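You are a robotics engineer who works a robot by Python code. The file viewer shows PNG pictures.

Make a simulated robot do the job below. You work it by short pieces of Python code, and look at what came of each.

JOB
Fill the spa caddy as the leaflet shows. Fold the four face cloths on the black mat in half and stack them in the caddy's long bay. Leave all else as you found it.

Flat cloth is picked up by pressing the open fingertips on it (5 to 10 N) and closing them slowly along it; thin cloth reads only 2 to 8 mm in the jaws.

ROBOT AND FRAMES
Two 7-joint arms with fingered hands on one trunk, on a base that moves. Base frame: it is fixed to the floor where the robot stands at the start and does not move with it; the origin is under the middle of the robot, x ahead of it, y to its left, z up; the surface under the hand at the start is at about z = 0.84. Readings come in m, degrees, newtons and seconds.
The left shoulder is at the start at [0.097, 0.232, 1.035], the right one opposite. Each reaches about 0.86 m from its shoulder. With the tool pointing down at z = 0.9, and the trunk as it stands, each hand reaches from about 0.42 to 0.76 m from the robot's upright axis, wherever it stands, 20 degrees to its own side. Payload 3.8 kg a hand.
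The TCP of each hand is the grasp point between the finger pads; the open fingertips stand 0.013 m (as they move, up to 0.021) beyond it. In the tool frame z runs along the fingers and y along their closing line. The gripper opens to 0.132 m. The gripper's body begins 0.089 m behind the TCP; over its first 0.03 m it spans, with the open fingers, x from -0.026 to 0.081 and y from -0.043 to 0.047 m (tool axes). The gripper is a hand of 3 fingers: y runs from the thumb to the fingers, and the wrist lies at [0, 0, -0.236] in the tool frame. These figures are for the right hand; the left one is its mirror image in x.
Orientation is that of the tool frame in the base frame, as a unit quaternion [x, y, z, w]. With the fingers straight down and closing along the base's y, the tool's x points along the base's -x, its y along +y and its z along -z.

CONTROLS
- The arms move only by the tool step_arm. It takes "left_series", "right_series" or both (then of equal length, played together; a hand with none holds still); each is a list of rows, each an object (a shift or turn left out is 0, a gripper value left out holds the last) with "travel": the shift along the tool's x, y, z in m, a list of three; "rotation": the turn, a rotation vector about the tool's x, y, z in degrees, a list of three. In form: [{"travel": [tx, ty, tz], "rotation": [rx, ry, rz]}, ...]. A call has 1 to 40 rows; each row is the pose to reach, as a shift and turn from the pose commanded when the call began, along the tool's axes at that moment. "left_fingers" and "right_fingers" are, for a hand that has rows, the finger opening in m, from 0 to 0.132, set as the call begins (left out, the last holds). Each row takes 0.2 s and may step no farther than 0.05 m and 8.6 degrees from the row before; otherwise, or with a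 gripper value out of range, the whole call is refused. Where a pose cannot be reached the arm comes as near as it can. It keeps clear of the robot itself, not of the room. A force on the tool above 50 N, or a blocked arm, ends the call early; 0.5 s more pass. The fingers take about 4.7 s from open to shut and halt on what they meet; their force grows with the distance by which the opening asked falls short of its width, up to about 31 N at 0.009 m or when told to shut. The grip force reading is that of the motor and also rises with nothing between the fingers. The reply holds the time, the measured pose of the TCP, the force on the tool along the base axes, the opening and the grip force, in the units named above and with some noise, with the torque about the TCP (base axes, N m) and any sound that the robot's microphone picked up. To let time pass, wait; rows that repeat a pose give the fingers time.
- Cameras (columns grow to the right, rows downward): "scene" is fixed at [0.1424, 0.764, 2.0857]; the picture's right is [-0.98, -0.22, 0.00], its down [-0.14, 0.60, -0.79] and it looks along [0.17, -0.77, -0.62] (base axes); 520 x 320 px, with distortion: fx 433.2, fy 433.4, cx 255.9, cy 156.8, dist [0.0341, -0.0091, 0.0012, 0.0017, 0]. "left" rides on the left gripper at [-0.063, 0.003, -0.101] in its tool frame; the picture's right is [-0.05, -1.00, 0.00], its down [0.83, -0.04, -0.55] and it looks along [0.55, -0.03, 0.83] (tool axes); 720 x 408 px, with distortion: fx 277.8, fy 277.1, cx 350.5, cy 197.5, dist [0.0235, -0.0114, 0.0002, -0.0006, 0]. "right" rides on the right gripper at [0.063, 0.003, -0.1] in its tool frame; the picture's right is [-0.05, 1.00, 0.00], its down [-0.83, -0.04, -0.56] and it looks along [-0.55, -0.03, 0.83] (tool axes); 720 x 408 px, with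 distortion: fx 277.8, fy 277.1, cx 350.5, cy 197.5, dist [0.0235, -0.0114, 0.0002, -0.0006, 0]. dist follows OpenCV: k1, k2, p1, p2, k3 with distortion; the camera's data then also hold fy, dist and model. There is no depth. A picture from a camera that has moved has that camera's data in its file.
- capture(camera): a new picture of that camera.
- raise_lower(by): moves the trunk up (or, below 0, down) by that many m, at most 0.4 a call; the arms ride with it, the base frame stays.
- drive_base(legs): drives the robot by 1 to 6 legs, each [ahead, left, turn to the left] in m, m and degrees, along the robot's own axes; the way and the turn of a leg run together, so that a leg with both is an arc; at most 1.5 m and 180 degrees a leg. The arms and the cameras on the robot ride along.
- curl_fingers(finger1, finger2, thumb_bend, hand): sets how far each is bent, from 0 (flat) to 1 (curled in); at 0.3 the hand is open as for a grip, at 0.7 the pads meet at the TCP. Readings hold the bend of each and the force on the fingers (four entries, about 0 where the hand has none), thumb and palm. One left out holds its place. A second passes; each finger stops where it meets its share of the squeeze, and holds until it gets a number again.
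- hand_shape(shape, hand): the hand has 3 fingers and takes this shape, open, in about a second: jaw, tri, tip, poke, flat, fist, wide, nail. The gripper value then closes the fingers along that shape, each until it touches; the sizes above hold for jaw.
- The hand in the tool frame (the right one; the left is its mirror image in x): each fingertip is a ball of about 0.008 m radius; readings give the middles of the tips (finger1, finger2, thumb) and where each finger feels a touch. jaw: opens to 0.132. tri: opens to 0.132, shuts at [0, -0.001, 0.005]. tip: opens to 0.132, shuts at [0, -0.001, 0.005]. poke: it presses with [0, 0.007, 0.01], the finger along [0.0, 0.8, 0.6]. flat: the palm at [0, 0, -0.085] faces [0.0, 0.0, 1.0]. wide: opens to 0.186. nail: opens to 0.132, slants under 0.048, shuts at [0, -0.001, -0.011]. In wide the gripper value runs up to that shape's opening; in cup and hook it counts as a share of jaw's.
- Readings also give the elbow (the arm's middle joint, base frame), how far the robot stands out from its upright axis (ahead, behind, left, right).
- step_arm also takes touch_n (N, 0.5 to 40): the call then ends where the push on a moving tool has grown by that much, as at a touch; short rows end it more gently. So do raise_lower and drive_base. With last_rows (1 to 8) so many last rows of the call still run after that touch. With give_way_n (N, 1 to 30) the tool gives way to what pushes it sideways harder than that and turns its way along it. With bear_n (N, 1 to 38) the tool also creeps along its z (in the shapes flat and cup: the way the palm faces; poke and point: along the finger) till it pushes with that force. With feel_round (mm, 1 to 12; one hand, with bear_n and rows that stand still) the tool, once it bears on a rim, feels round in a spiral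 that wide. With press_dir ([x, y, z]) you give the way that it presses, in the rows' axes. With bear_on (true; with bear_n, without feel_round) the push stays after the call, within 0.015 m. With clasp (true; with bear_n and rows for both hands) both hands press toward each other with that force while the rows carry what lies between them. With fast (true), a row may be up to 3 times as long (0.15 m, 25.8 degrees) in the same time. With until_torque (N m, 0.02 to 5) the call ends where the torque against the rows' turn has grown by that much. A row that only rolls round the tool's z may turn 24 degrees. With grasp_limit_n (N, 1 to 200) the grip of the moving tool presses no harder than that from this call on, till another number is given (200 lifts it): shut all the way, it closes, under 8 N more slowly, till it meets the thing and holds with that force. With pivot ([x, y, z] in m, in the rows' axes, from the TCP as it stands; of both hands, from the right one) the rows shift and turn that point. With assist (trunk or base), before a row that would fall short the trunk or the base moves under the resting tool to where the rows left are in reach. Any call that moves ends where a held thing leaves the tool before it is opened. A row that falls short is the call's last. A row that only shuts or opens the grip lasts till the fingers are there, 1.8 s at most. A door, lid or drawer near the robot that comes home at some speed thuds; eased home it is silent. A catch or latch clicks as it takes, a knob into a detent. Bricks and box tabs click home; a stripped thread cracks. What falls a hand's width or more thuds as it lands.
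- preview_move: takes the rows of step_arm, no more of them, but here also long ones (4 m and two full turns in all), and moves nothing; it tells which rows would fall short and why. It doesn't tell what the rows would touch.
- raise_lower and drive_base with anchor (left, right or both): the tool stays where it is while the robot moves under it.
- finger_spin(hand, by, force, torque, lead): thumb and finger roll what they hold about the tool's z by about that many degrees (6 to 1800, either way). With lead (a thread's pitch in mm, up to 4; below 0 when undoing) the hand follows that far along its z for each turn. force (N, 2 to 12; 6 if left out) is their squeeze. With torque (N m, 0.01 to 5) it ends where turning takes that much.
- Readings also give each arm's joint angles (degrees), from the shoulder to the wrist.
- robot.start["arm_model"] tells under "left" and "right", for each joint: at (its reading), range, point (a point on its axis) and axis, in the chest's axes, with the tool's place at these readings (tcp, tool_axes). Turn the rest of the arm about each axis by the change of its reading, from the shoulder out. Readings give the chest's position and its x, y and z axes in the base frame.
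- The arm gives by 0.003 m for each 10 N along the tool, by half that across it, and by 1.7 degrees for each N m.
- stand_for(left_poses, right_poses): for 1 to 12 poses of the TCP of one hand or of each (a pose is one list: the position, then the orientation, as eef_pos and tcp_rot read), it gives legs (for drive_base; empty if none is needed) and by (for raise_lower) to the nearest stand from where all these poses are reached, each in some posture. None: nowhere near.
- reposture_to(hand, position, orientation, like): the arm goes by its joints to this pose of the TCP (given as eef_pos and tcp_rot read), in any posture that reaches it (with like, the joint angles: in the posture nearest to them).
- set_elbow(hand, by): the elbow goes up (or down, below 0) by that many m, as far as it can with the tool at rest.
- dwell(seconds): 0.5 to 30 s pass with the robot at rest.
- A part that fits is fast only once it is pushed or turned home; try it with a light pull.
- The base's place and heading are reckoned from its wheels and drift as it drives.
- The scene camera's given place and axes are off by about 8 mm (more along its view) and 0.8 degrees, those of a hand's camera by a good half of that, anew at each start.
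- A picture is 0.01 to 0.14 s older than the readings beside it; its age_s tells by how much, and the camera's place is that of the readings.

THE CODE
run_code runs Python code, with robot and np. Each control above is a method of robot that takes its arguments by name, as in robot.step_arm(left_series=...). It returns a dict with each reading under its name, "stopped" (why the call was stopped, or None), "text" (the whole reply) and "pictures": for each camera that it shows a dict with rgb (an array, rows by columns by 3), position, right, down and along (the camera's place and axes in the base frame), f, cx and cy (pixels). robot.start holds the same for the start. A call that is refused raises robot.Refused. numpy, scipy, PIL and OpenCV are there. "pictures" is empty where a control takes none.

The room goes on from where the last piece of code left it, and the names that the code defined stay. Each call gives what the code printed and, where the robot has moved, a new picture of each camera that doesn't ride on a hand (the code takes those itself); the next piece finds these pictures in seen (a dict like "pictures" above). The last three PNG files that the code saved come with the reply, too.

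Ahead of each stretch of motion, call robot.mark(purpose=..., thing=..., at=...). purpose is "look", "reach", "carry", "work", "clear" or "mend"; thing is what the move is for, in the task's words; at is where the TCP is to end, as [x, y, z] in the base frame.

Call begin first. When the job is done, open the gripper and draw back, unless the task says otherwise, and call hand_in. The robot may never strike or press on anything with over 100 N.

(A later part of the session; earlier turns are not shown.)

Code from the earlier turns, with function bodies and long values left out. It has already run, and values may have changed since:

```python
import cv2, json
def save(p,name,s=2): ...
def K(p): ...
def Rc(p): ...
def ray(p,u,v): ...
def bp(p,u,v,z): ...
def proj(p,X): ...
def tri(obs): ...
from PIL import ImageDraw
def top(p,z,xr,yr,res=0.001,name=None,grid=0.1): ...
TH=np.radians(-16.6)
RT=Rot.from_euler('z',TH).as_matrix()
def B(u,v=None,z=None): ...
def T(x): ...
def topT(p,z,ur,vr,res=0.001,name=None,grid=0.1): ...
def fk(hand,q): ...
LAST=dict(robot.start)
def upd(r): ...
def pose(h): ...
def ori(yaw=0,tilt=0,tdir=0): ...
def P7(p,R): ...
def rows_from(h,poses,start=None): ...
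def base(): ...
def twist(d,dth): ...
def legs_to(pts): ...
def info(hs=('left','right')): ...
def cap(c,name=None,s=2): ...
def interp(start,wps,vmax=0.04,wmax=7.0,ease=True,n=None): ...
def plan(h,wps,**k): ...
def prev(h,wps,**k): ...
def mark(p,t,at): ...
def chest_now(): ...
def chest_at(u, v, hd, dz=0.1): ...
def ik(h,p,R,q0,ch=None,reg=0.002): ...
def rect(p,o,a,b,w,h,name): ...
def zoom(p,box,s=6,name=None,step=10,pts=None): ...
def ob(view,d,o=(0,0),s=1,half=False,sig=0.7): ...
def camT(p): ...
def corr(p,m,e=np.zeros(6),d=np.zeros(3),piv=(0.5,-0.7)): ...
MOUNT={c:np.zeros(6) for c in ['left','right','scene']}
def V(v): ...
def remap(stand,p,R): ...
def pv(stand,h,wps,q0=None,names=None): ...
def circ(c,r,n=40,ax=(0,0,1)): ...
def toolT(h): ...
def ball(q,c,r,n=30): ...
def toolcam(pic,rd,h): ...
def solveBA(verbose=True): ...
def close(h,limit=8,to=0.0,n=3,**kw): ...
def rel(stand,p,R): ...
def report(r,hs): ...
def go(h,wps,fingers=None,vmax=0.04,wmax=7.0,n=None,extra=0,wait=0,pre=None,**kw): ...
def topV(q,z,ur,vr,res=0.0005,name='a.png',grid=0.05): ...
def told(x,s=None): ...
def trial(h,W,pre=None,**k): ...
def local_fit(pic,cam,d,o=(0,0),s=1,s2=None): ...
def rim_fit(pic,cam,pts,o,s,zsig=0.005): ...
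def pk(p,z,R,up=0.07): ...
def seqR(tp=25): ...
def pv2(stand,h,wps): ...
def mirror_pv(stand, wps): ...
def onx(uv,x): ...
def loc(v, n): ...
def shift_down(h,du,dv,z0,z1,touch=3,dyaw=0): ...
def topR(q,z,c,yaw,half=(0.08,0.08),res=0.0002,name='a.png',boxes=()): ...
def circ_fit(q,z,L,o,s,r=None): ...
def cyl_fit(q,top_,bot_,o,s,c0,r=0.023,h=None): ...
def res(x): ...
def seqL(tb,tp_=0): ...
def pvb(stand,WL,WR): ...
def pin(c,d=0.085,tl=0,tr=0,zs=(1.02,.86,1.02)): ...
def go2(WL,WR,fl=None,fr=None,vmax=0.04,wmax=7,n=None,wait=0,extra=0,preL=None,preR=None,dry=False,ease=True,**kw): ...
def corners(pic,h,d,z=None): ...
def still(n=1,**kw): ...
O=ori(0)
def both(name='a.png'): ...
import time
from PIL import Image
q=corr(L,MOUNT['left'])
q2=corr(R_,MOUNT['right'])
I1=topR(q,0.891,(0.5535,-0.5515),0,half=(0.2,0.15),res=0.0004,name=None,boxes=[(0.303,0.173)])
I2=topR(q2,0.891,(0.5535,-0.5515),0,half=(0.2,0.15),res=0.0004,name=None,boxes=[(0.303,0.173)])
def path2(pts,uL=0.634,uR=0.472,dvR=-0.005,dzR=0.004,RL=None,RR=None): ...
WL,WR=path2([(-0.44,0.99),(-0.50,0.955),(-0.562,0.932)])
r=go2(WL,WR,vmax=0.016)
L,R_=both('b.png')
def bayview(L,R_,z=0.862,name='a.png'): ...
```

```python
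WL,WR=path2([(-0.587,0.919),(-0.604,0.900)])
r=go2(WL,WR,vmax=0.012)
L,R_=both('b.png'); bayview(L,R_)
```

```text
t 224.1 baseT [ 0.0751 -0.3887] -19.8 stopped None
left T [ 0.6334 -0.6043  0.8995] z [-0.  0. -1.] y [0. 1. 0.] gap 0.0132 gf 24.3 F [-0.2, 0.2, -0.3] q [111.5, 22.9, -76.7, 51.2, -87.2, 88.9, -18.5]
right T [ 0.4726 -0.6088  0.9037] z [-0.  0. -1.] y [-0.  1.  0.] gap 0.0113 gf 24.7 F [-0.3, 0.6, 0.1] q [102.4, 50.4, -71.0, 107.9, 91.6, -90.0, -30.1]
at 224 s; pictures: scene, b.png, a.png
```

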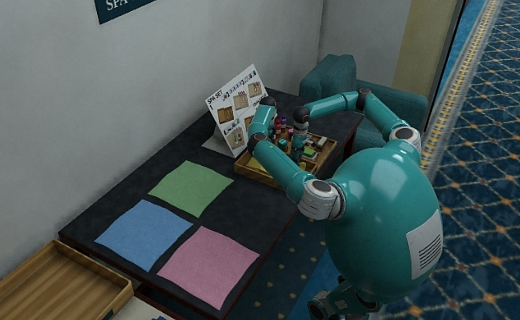

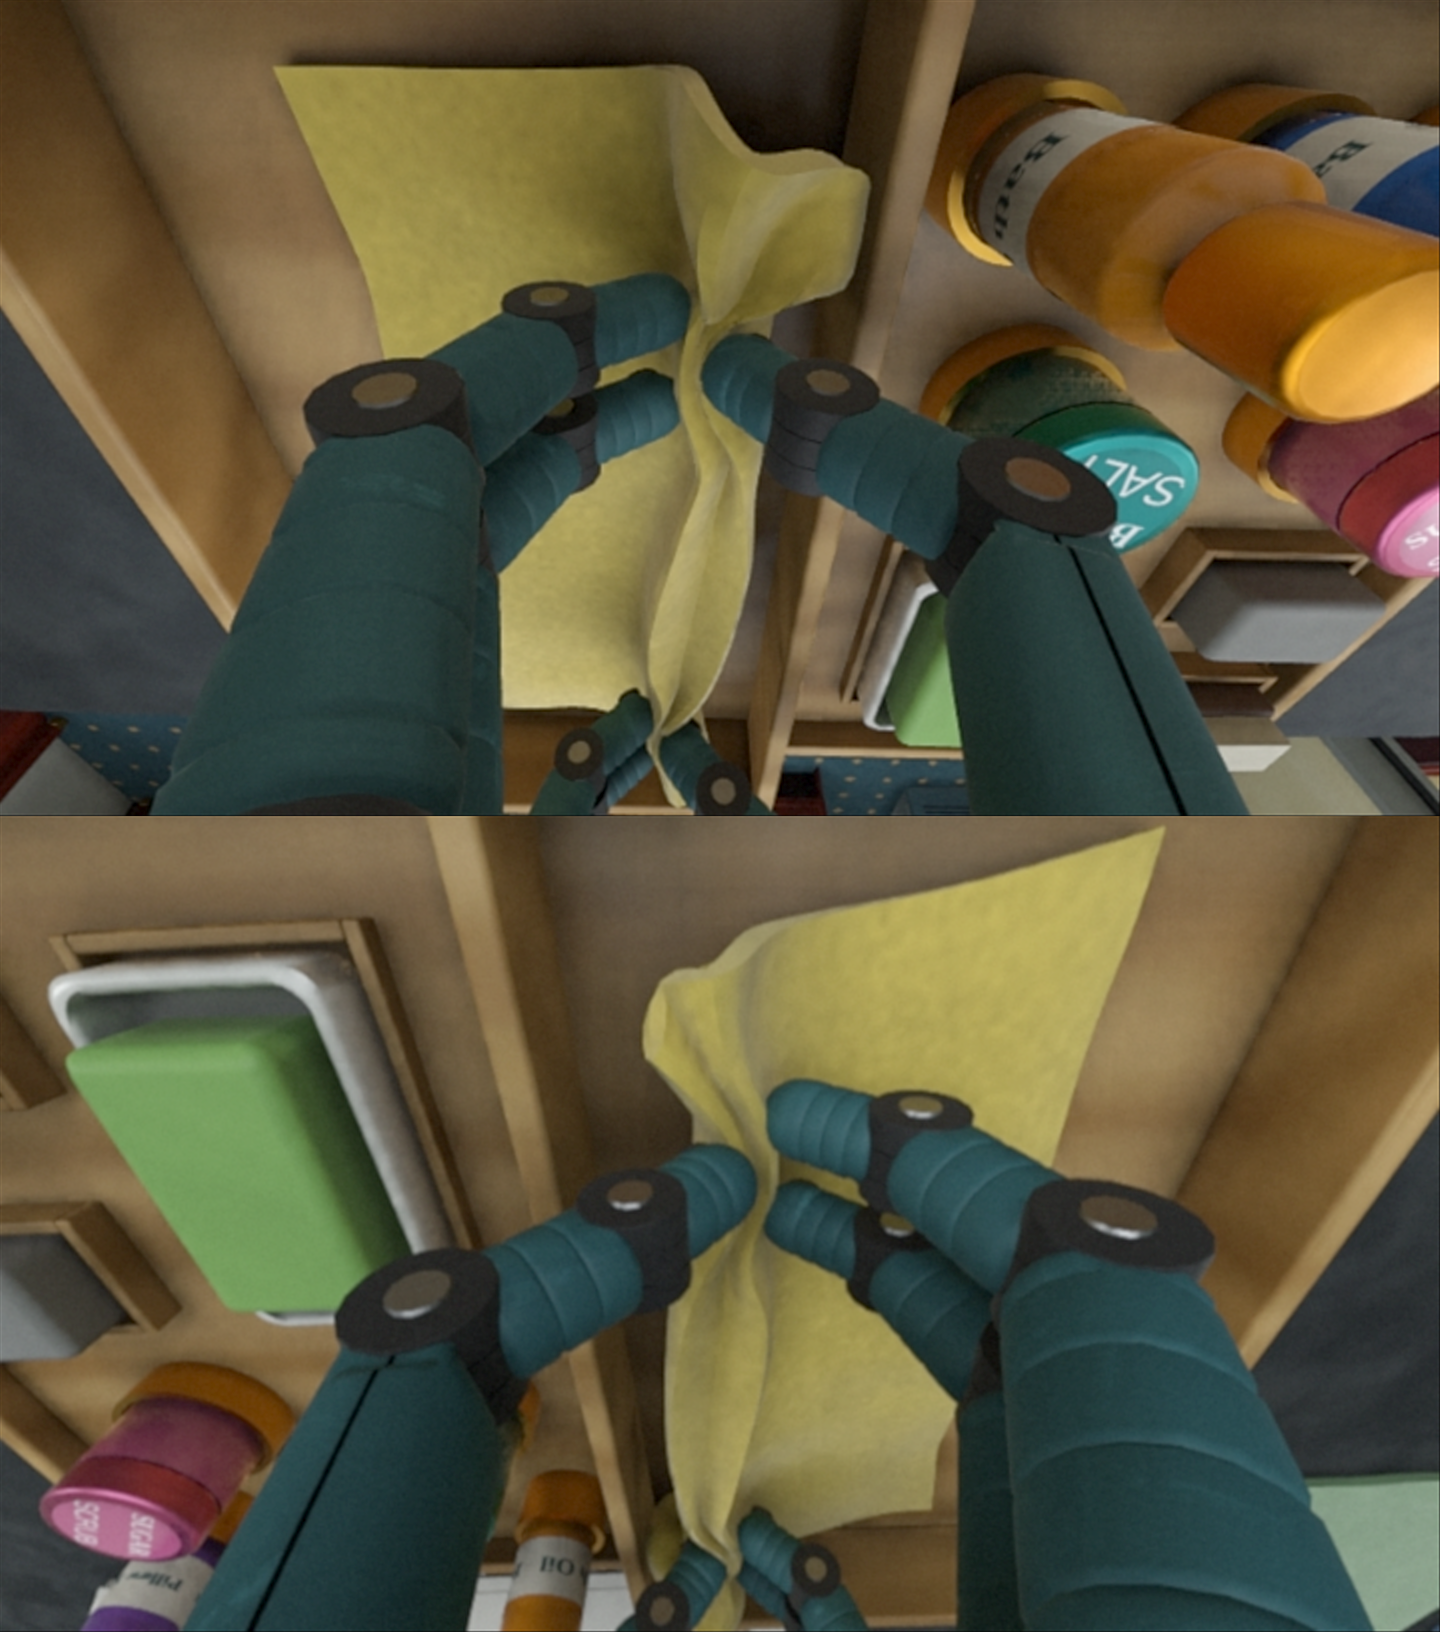

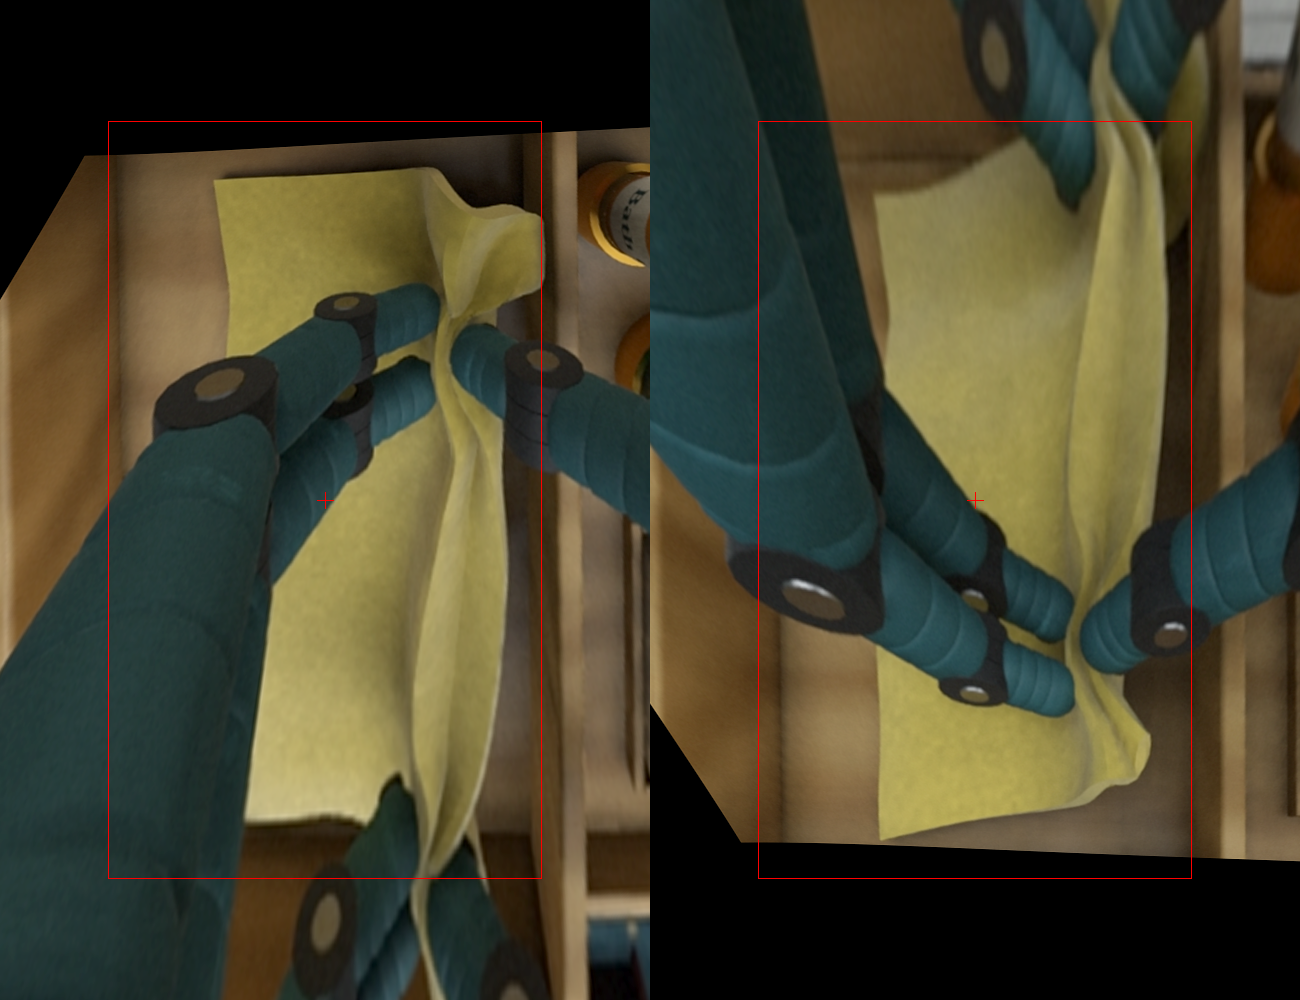

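```python
mark('clear','yellow face cloth',(0.634,-0.55,0.995))
WL,WR=path2([(-0.598,0.901)])
r=go2(WL,WR,fl=0.034,fr=0.034,n=4,ease=False)
WL,WR=path2([(-0.596,0.935),(-0.55,0.995)])
r=go2(WL,WR,vmax=0.02)
L,R_=both('b.png'); bayview(L,R_)
```

```text
t 225.4 baseT [ 0.0751 -0.3887] -19.8 stopped None
left T [ 0.6345 -0.5984  0.902 ] z [ 0.01 -0.01 -1.  ] y [ 0.    1.   -0.01] gap 0.0347 gf 0.0 F [-0.1, -0.3, -0.2] q [111.2, 24.9, -76.6, 54.2, -87.3, 88.5, -17.4]
right T [ 0.472  -0.6024  0.9052] z [-0.  0. -1.] y [-0.  1.  0.] gap 0.0347 gf 0.1 F [-0.6, 0.2, 0.3] q [102.7, 49.7, -71.0, 108.0, 91.7, -90.2, -29.2]
t 227.2 baseT [ 0.0751 -0.3887] -19.8 stopped None
left T [ 0.6339 -0.55    0.9953] z [ 0.  0. -1.] y [-0.  1.  0.] gap 0.0342 gf 0.1 F [-0.2, -0.3, -0.4] q [116.7, 35.7, -72.9, 64.7, -82.6, 97.0, -14.8]
right T [ 0.4711 -0.555   0.9992] z [ 0. -0. -1.] y [-0.  1. -0.] gap 0.0347 gf 0.1 F [-0.5, 0.5, 0.3] q [114.0, 44.5, -66.6, 104.1, 101.3, -97.5, -24.0]
at 227 s; pictures: scene, b.png, a.png
```

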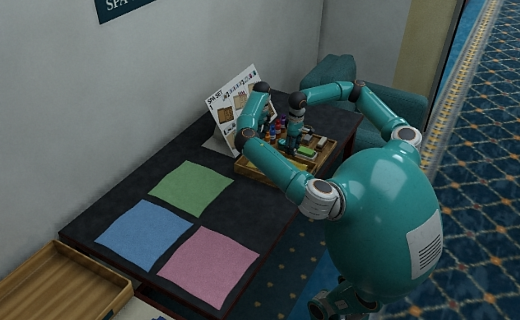

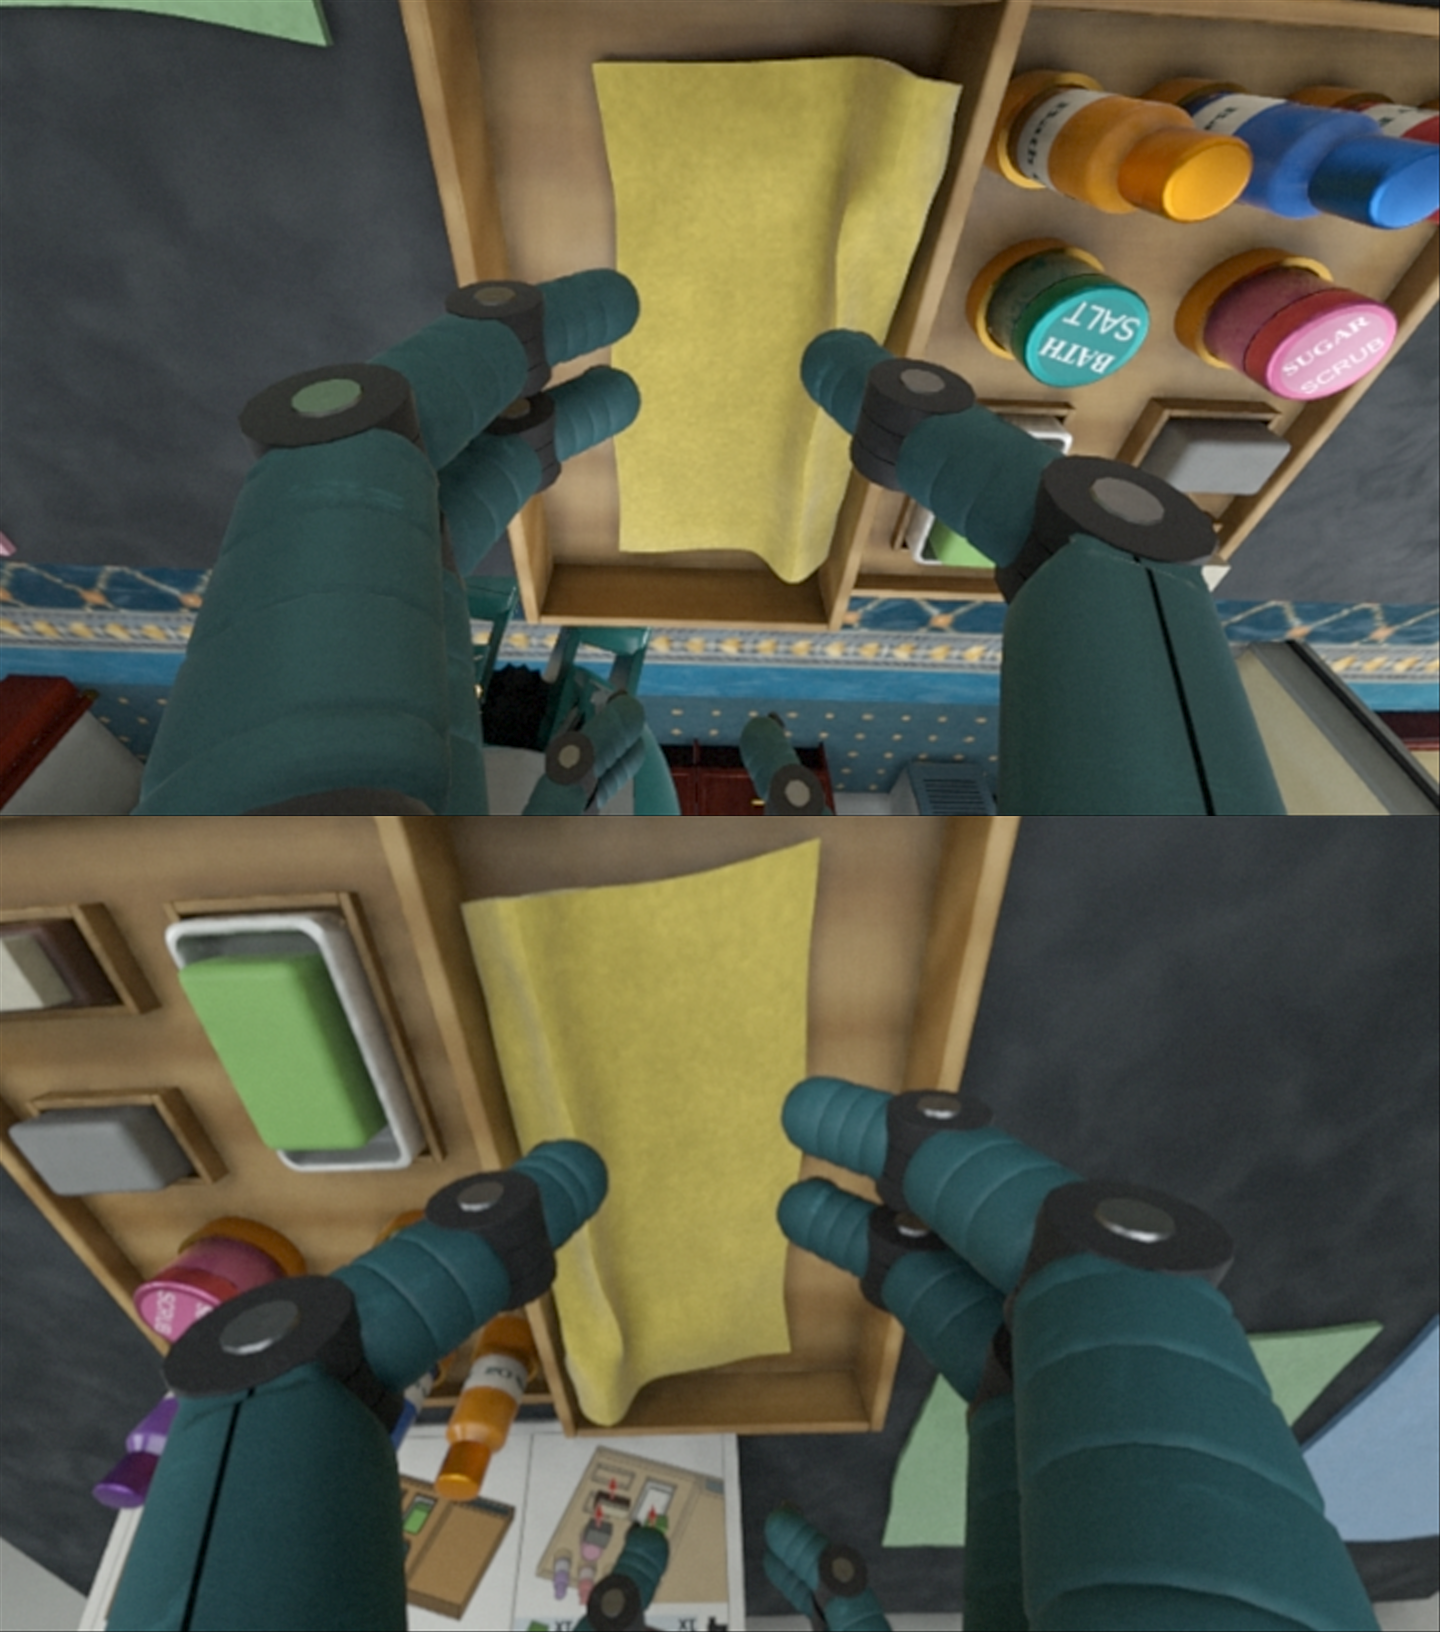

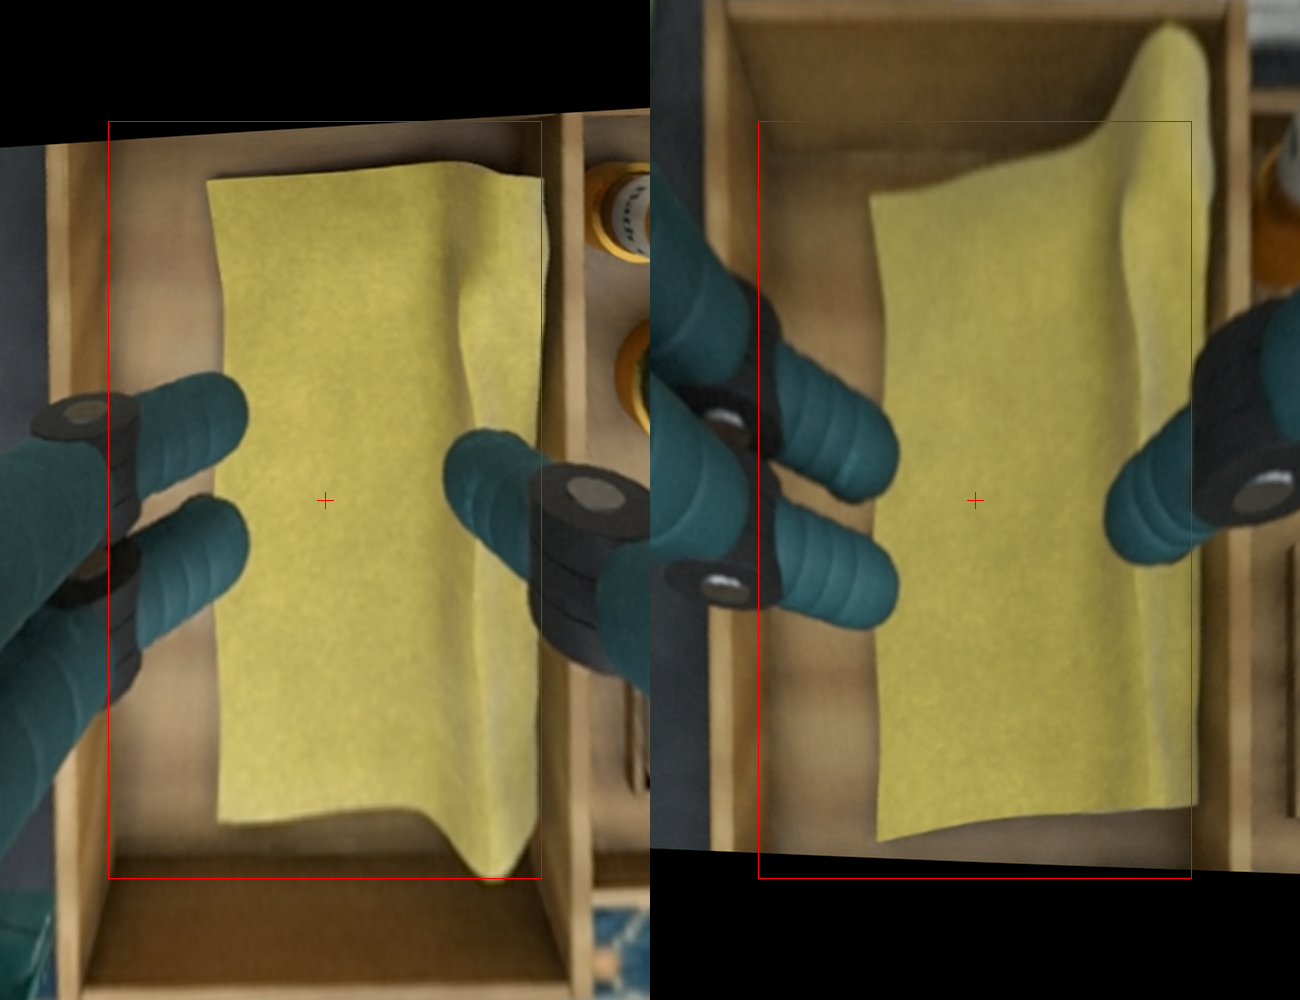

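```python
def avg(c,n=6):
    ps=[cap(c) for _ in range(n)]; p=dict(ps[0]); p['rgb']=np.mean([x['rgb'].astype(float) for x in ps],0); return p
La=avg('left'); Ra=avg('right'); Sa=avg('scene')
def enh(p,box,s,lo,hi,ch=1):
    x0,y0,x1,y1=box; a=p['rgb'][y0:y1,x0:x1,ch].astype(np.float32)
    a=cv2.resize(a,None,fx=s,fy=s,interpolation=cv2.INTER_CUBIC); return np.clip((a-lo)/(hi-lo)*255,0,255).astype(np.uint8)
print(np.percentile(La['rgb'][40:260,320:410,1],[2,50,98]),np.percentile(Ra['rgb'][50:260,310:390,1],[2,50,98]))
A=enh(La,(280,10,500,310),3.5,110,185); Bq=enh(Ra,(210,5,430,305),3.5,110,175)
Image.fromarray(np.hstack([A,Bq])).save('a.png')
def z8(p): q=dict(p); q['rgb']=np.clip(p['rgb'],0,255).astype(np.uint8); return q
zoom(z8(Sa),(225,125,335,205),12,name='c.png')
I1=zoom(z8(La),(280,10,500,90),6); I2=zoom(z8(Ra),(210,0,430,80),6)
Image.fromarray(np.vstack([np.array(I1),np.array(I2)])).save('d.png')
```

```text
[108.     143.5    160.6667] [104.9967 133.8333 147.6667]
at 227 s; pictures: a.png, c.png, d.png
```

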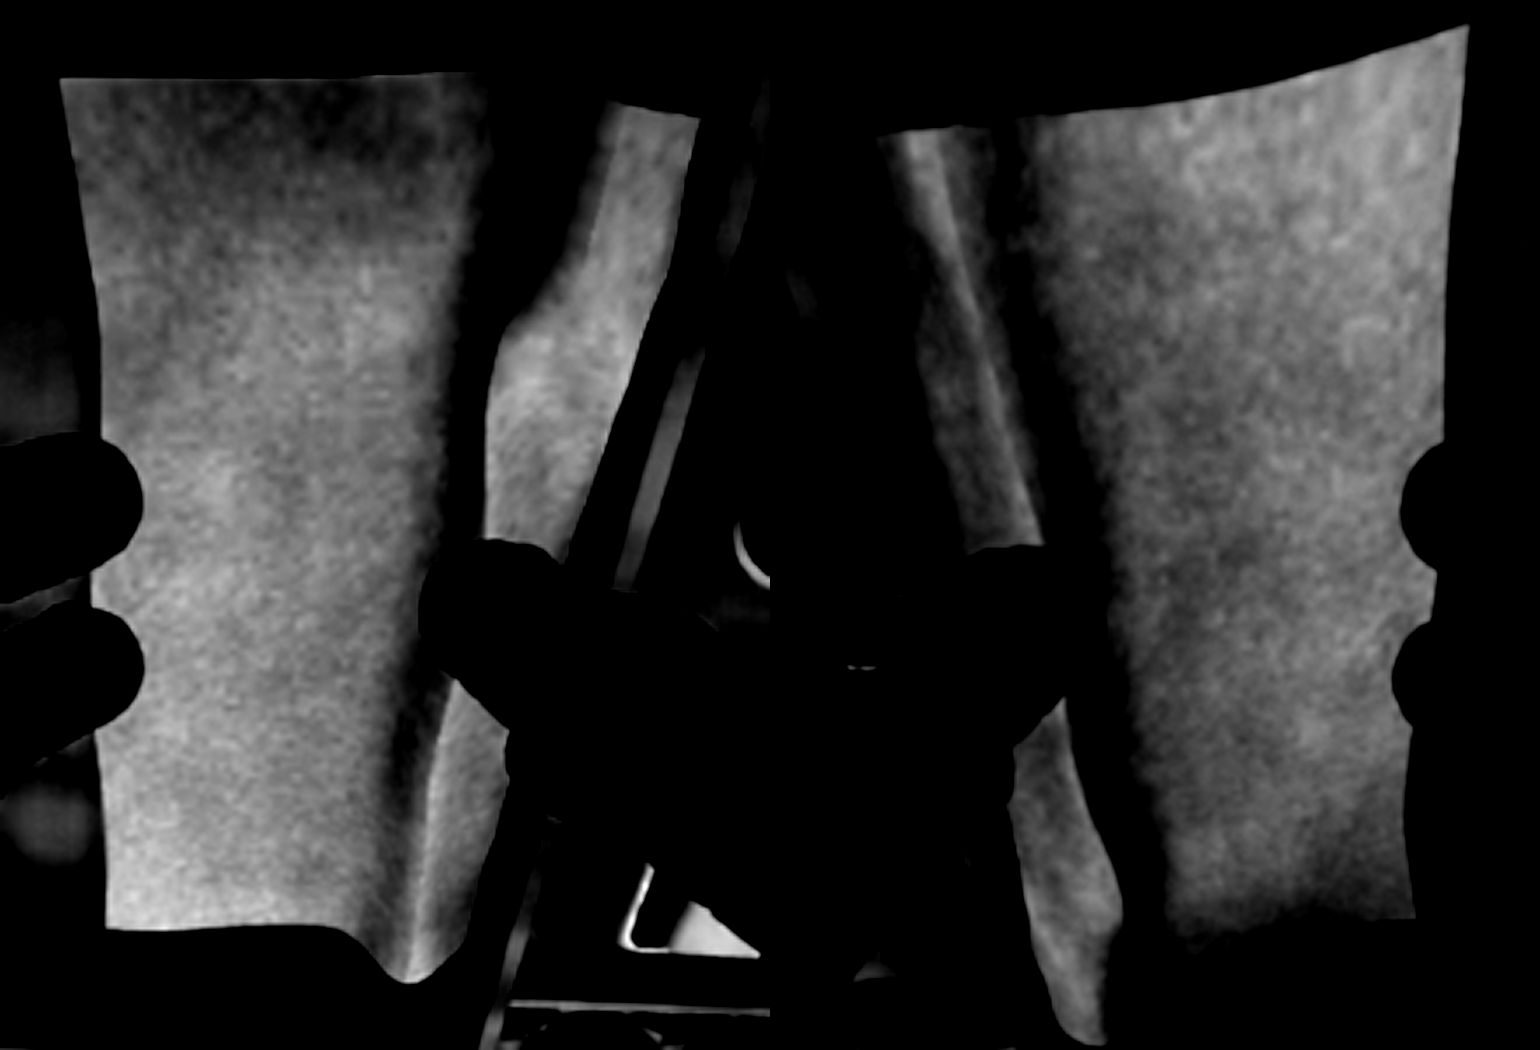

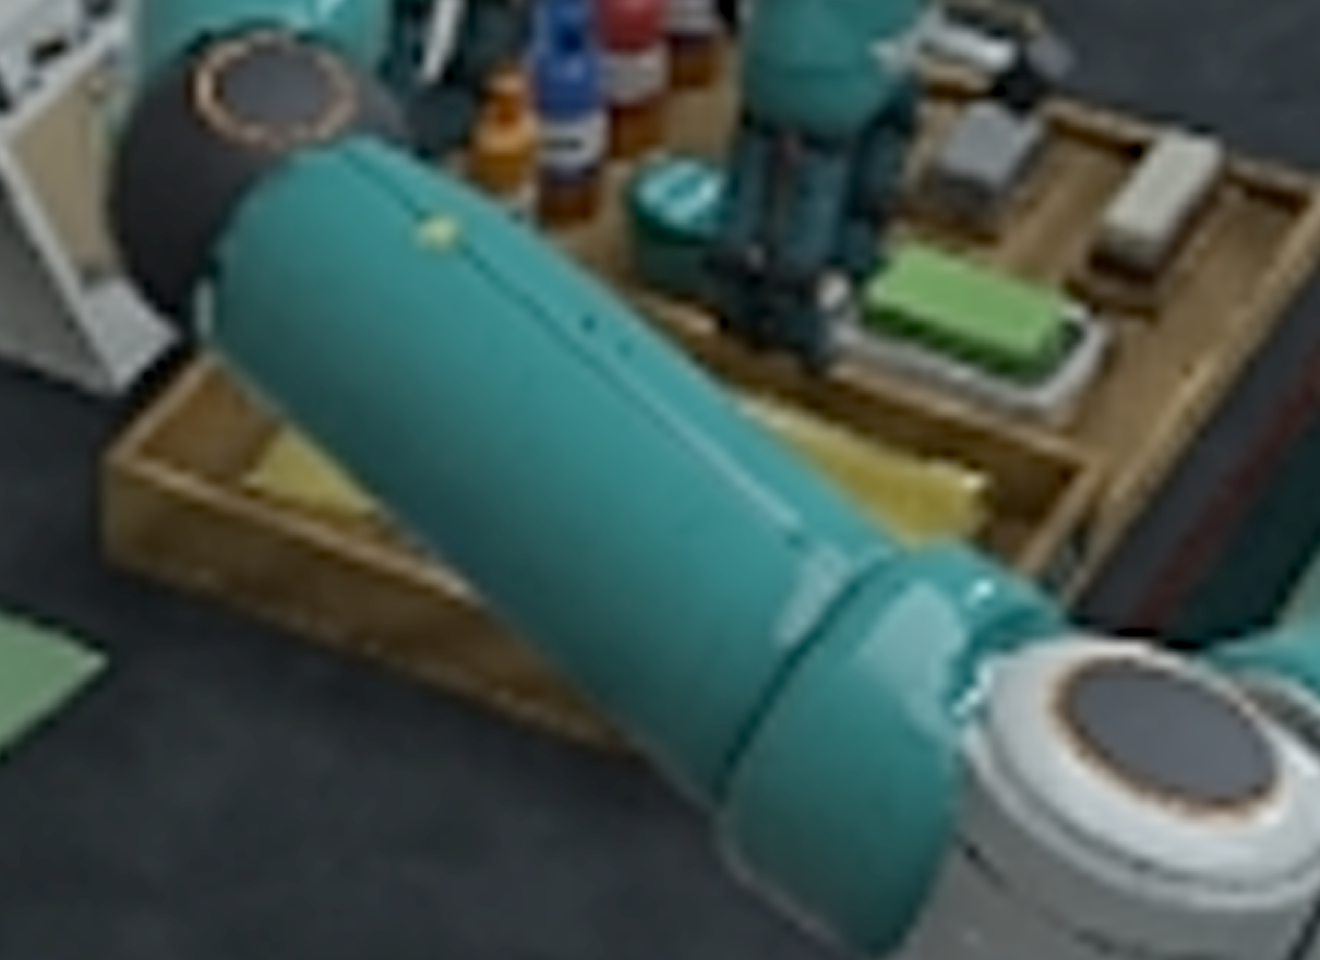

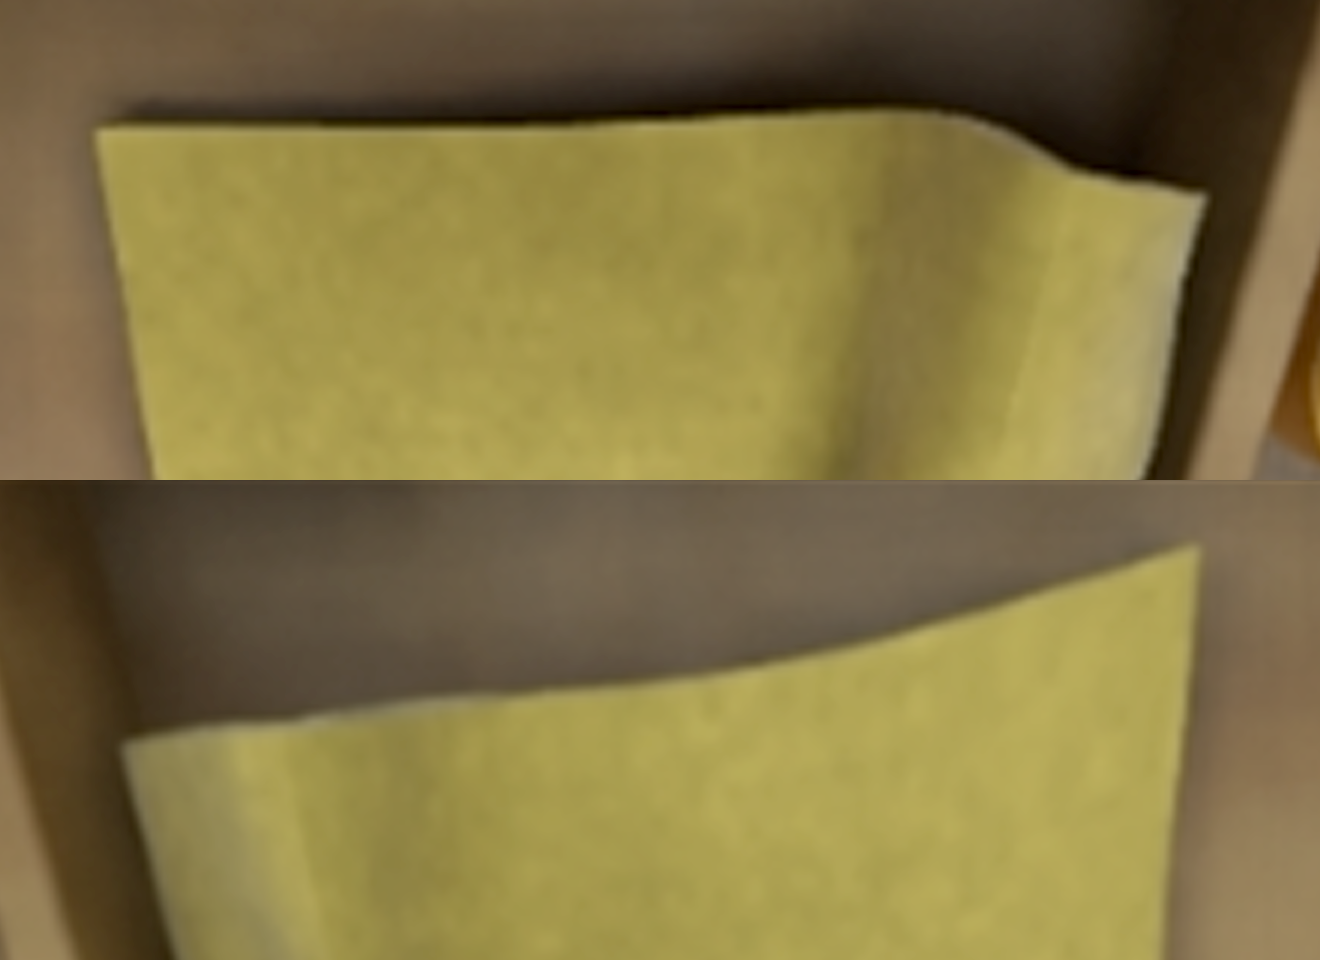

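```python
import matplotlib; matplotlib.use('Agg')
import matplotlib.pyplot as plt
def cmask(rgb,col):
    hsv=cv2.cvtColor(np.clip(rgb,0,255).astype(np.uint8),cv2.COLOR_RGB2HSV).astype(int); H=hsv[...,0]*2
    lo,hi,s={'yellow':(46,70,40),'pink':(320,360,35),'green':(85,135,40),'blue':(200,230,50)}[col]
    return ((H>=lo)&(H<=hi)&(hsv[...,1]>s)&(hsv[...,2]>70)).astype(np.float32)
def profile(L,R_,col,vr=(-0.45,-0.67),z0=0.862,name='a.png',dR=np.array([0,0,0])):
    qL=corr(L,MOUNT['left']); qR=corr(R_,MOUNT['right']); qR['position']=qR['position']+dR
    a,b=np.array(qL['position']),np.array(qR['position']); e=(a-b)/np.linalg.norm(a-b)
    mL=cv2.GaussianBlur(cmask(L['rgb'],col),(0,0),0.7); mR=cv2.GaussianBlur(cmask(R_['rgb'],col),(0,0),0.7)
    out={'far':[],'near':[]}; ts=np.arange(-0.25,0.25,0.0003)
    for v in np.arange(vr[0],vr[1],-0.001):
        P=np.array([0.55,v,z0])+ts[:,None]*e
        res=[]
        for q,m in [(qL,mL),(qR,mR)]:
            uv=proj(q,P).astype(np.float32); s=cv2.remap(m,uv[:,0][None],uv[:,1][None],cv2.INTER_LINEAR)[0]>0.5
            s=np.convolve(s,np.ones(9),'same')>4.5
            i=np.nonzero(s)[0]
            res.append(None if len(i)<30 else (P[i[-1]],P[i[0]]))
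        if None in res: continue
        for k,nm in enumerate(['far','near']):
            d1=res[0][k]-a; d2=res[1][k]-b
            t=np.linalg.lstsq(np.stack([d1,-d2],1),b-a,rcond=None)[0]; out[nm].append(a+d1*t[0])
    fig,ax=plt.subplots(3,1,figsize=(13,11))
    for nm,c in [('far','r'),('near','b')]:
        X=np.array(out[nm]); ax[0].plot(-X[:,1],X[:,2],c+'.',label=nm); ax[1 if nm=='far' else 2].plot(-X[:,1],X[:,0],c+'.')
    ax[0].set_ylim(0.845,0.925); ax[1].set_ylim(0.65,0.71); ax[2].set_ylim(0.40,0.46)
    for x in ax: x.set_xlim(-vr[0],-vr[1]); x.set_aspect('equal'); x.grid()
    ax[0].legend(); plt.tight_layout(); plt.savefig(name,dpi=90); plt.close(); return out
out=profile(La,Ra,'yellow')
print(corr(La,MOUNT['left'])['position'],corr(Ra,MOUNT['right'])['position'])
```

```text
Traceback (most recent call last):
  File "code93", line 1, in <module>
    import matplotlib; matplotlib.use('Agg')
    ^^^^^^^^^^^^^^^^^
ModuleNotFoundError: No module named 'matplotlib'
at 227 s; pictures: none, as the robot has not moved
```

```python
def cmask(rgb,col):
    hsv=cv2.cvtColor(np.clip(rgb,0,255).astype(np.uint8),cv2.COLOR_RGB2HSV).astype(int); H=hsv[...,0]*2
    lo,hi,s={'yellow':(46,70,40),'pink':(320,360,35),'green':(85,135,40),'blue':(200,230,50)}[col]
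    return ((H>=lo)&(H<=hi)&(hsv[...,1]>s)&(hsv[...,2]>70)).astype(np.float32)
def profile(L,R_,col,vr=(-0.45,-0.67),z0=0.862,name='a.png',dR=np.array([0,0,0])):
    qL=corr(L,MOUNT['left']); qR=corr(R_,MOUNT['right']); qR['position']=qR['position']+dR
    a,b=np.array(qL['position']),np.array(qR['position']); e=(a-b)/np.linalg.norm(a-b)
    mL=cv2.GaussianBlur(cmask(L['rgb'],col),(0,0),0.7); mR=cv2.GaussianBlur(cmask(R_['rgb'],col),(0,0),0.7)
    out={'far':[],'near':[]}; ts=np.arange(-0.25,0.25,0.0003)
    for v in np.arange(vr[0],vr[1],-0.001):
        P=np.array([0.55,v,z0])+ts[:,None]*e
        res=[]
        for q,m in [(qL,mL),(qR,mR)]:
            uv=proj(q,P).astype(np.float32); s=cv2.remap(m,uv[:,0][None],uv[:,1][None],cv2.INTER_LINEAR)[0]>0.5
            s=np.convolve(s,np.ones(15),'same')>7.5
            i=np.nonzero(s)[0]
            res.append(None if len(i)<30 else (P[i[-1]],P[i[0]]))
        if res[0] is None or res[1] is None: continue
        for k,nm in enumerate(['far','near']):
            d1=res[0][k]-a; d2=res[1][k]-b
            t=np.linalg.lstsq(np.stack([d1,-d2],1),b-a,rcond=None)[0]; out[nm].append(a+d1*t[0])
    S=6000; W=int((vr[0]-vr[1])*S); ims=[]
    for k,lo,hi,names in [(2,0.84,0.92,['far','near']),(0,0.66,0.71,['far']),(0,0.40,0.45,['near'])]:
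        I=Image.new('RGB',(W,int((hi-lo)*S)+6),'white'); d=ImageDraw.Draw(I)
        for v in np.arange(vr[0],vr[1],-0.01): x=(vr[0]-v)*S; d.line([(x,0),(x,(hi-lo)*S)],fill=(210,210,210)); d.text((x+2,0),'%.2f'%v,fill='black')
        for w in np.arange(lo,hi,0.01): y=(hi-w)*S; d.line([(0,y),(W,y)],fill=(210,210,210)); d.text((0,y-11),'%.2f'%w,fill='black')
        for nm in names:
            for X in out[nm]: x,y=(vr[0]-X[1])*S,(hi-X[k])*S; d.ellipse([x-2,y-2,x+2,y+2],fill='red' if nm=='far' else 'blue')
        ims.append(np.array(I))
    Image.fromarray(np.vstack(ims)).save(name); return out
out=profile(La,Ra,'yellow')
print(corr(La,MOUNT['left'])['position'],corr(Ra,MOUNT['right'])['position'])
```

```text
[ 0.6933 -0.5419  1.0954] [ 0.4129 -0.5523  1.0942]
at 227 s; pictures: a.png
```

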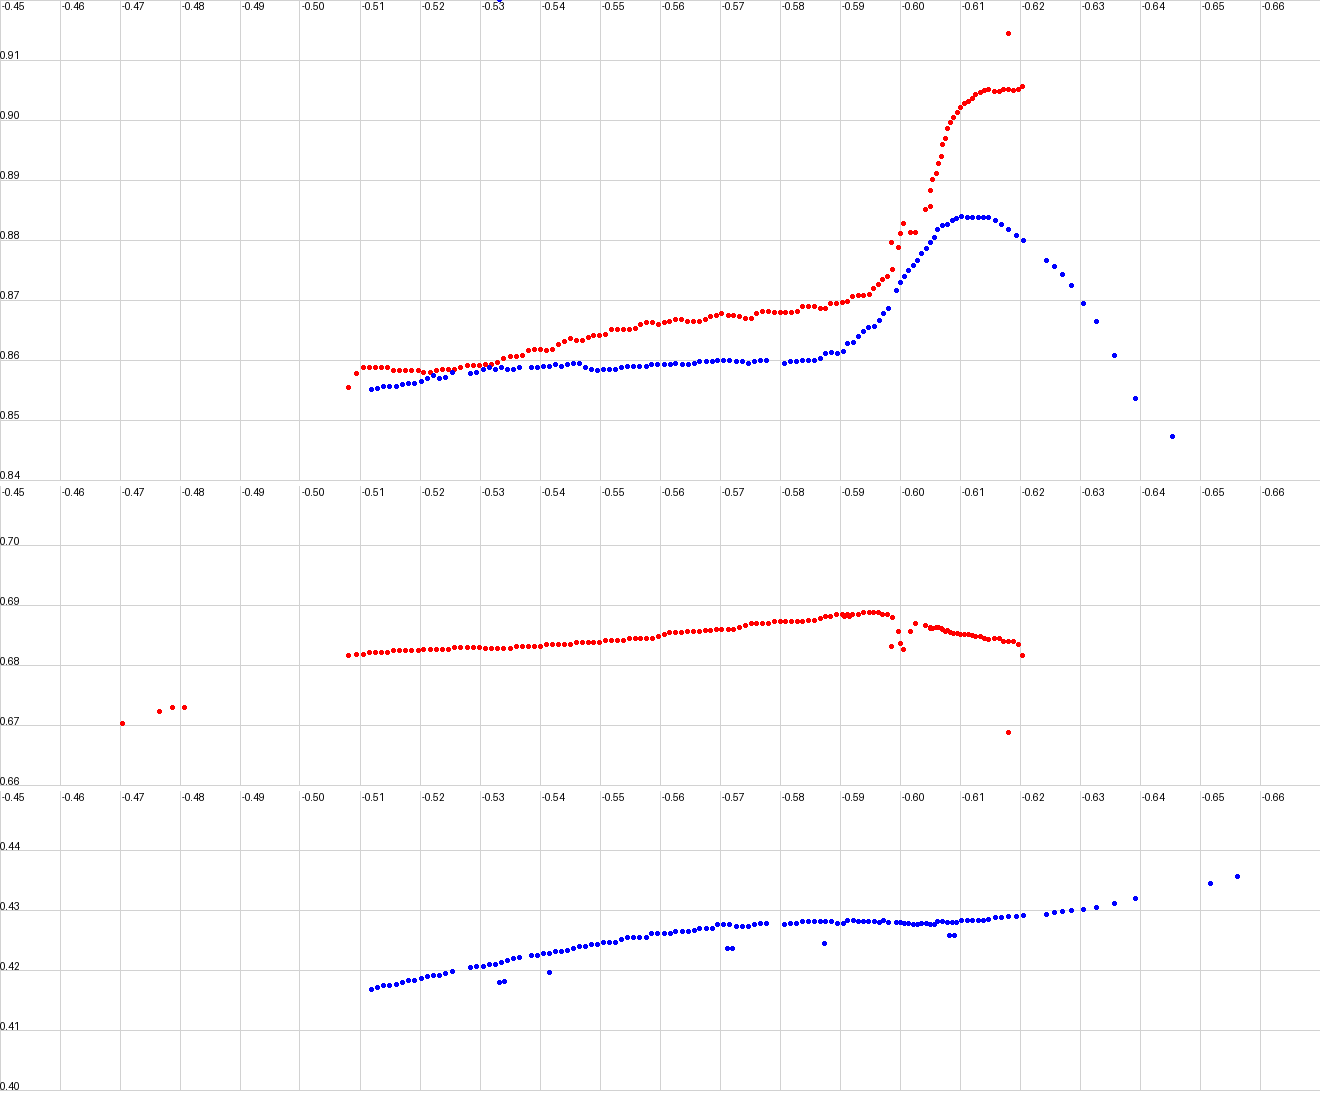

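```python
print(LAST['left_fingertips'],LAST['right_fingertips'])
Ot=ori(0,5,-90); print(RT.T@Ot)
p,h=base(); st=(*T([p[0],p[1],0])[:2],h-np.degrees(TH))
for zt in [1.10,1.12,1.14]:
    WL,WR=path2([(-0.526,0.868),(-0.53,1.0),(-0.48,zt),(-0.54,1.08),(-0.61,1.01),(-0.55,0.98),(-0.505,0.89)],uL=0.6425,uR=0.4625)
    print(zt,pvb(st,WL,WR))
print(LAST['trunk travel left (down, up)'],LAST['chest position'])
```

```text
[[-0.0118, 0.0264, 0.0048], [0.0122, 0.0242, 0.0048], [-0.0003, -0.0261, 0.0036]] [[0.012, 0.0243, 0.0053], [-0.0125, 0.0246, 0.0051], [0.0002, -0.0275, 0.0039]]
[[-1.     -0.      0.    ]
 [-0.      0.9962 -0.0872]
 [-0.     -0.0872 -0.9962]]
1.1 every row is in reach
1.12 every row is in reach
1.14 every row is in reach
[-0.42, 0.062] [-0.0189, -0.407, 1.1226]
at 227 s; pictures: scene
```

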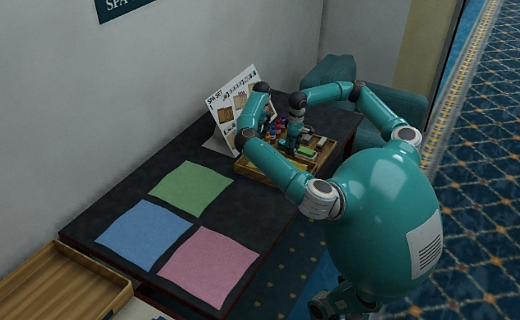

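```python
def sim2d(path,Lg=0.035,mu=0.6,N=27,pin=2,floor=lambda v:0.853+0*v,T_=None,release=True,x0=None,pins=None,speed=0.09):
    ds=0.26/(N-1); g=9.81; Bw=Lg**3*g; dt=0.0004
    P=np.array(path,float); seg=np.linalg.norm(np.diff(P,axis=0),axis=1); s=np.r_[0,np.cumsum(seg)]
    x=np.stack([np.full(N,P[0,0]),P[0,1]+(pin-np.arange(N))*ds],1) if x0 is None else x0.copy()
    pins=pins or [pin-1,pin]; off=x[pins]-P[0]
    vel=np.zeros_like(x); snaps=[]; Tt=s[-1]/speed; n=int((Tt+1.3)/dt); ks=0.35/dt**2
    for it in range(n):
        t=it*dt; h=np.array([np.interp(t*speed,s,P[:,k]) for k in (0,1)])
        e=np.diff(x,axis=0); l=np.linalg.norm(e,axis=1); tt=e/l[:,None]; nn=np.stack([-tt[:,1],tt[:,0]],1)
        a=np.zeros_like(x); a[:,1]-=g
        f=ks*(l-ds)[:,None]*tt+0.1/dt*np.sum(np.diff(vel,axis=0)*tt,1)[:,None]*tt; a[:-1]+=f; a[1:]-=f
        th=np.arctan2(tt[:-1,0]*tt[1:,1]-tt[:-1,1]*tt[1:,0],np.sum(tt[:-1]*tt[1:],1)); M=Bw*th/ds**3
        a[2:]-=M[:,None]*nn[1:]; a[1:-1]+=M[:,None]*(nn[1:]+nn[:-1]); a[:-2]-=M[:,None]*nn[:-1]
        vel+=a*dt; vel*=1-6*dt
        fl=floor(x[:,0])+0.002; c=x[:,1]+vel[:,1]*dt<fl
        dv=np.where(c,(fl-x[:,1])/dt-vel[:,1],0); vel[:,1]+=dv; vel[:,0]-=np.sign(vel[:,0])*np.minimum(abs(vel[:,0]),mu*dv)
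        x+=vel*dt
        if t<Tt+0.3 or not release: x[pins]=h+off; vel[pins]=0
        if it%int(0.45/dt)==0 or it==int((Tt+0.29)/dt): snaps.append(x.copy())
    snaps.append(x.copy()); return snaps
def draw(sn_list,name='a.png'):
    ims=[]
    for sn in sn_list:
        S=2400; I=Image.new('RGB',(int(0.25*S),int(0.30*S)),'white'); d=ImageDraw.Draw(I); f=lambda p:((-0.43-p[0])*S,(1.14-p[1])*S)
        d.line([f(p) for p in [(-0.455,0.891),(-0.465,0.891),(-0.465,0.853),(-0.638,0.853),(-0.638,0.891),(-0.648,0.891)]],fill='brown',width=2)
        for i,x in enumerate(sn): d.line([f(p) for p in x],fill='red' if i==len(sn)-1 else ('blue' if i>=len(sn)-5 else (150,150,150)),width=3 if i==len(sn)-1 else 1)
        x=sn[-1]; d.text((5,5),'top edge %.3f bottom edge %.3f fold %.3f height %.3f'%(x[0,0],x[-1,0],x[:,0].min(),x[:,1].max()-0.851),fill='black')
        ims.append(np.array(I))
    Image.fromarray(np.hstack(ims)).save(name)
t0=time.time()
pa=[(-0.475,1.105),(-0.50,1.085),(-0.56,1.05),(-0.595,1.01),(-0.585,0.975),(-0.54,0.935),(-0.512,0.885)]
draw([sim2d(pa,Lg=lg) for lg in (0.025,0.035,0.042)]); print(time.time()-t0)
```

```text
1.983900547027588
at 227 s; pictures: a.png
```

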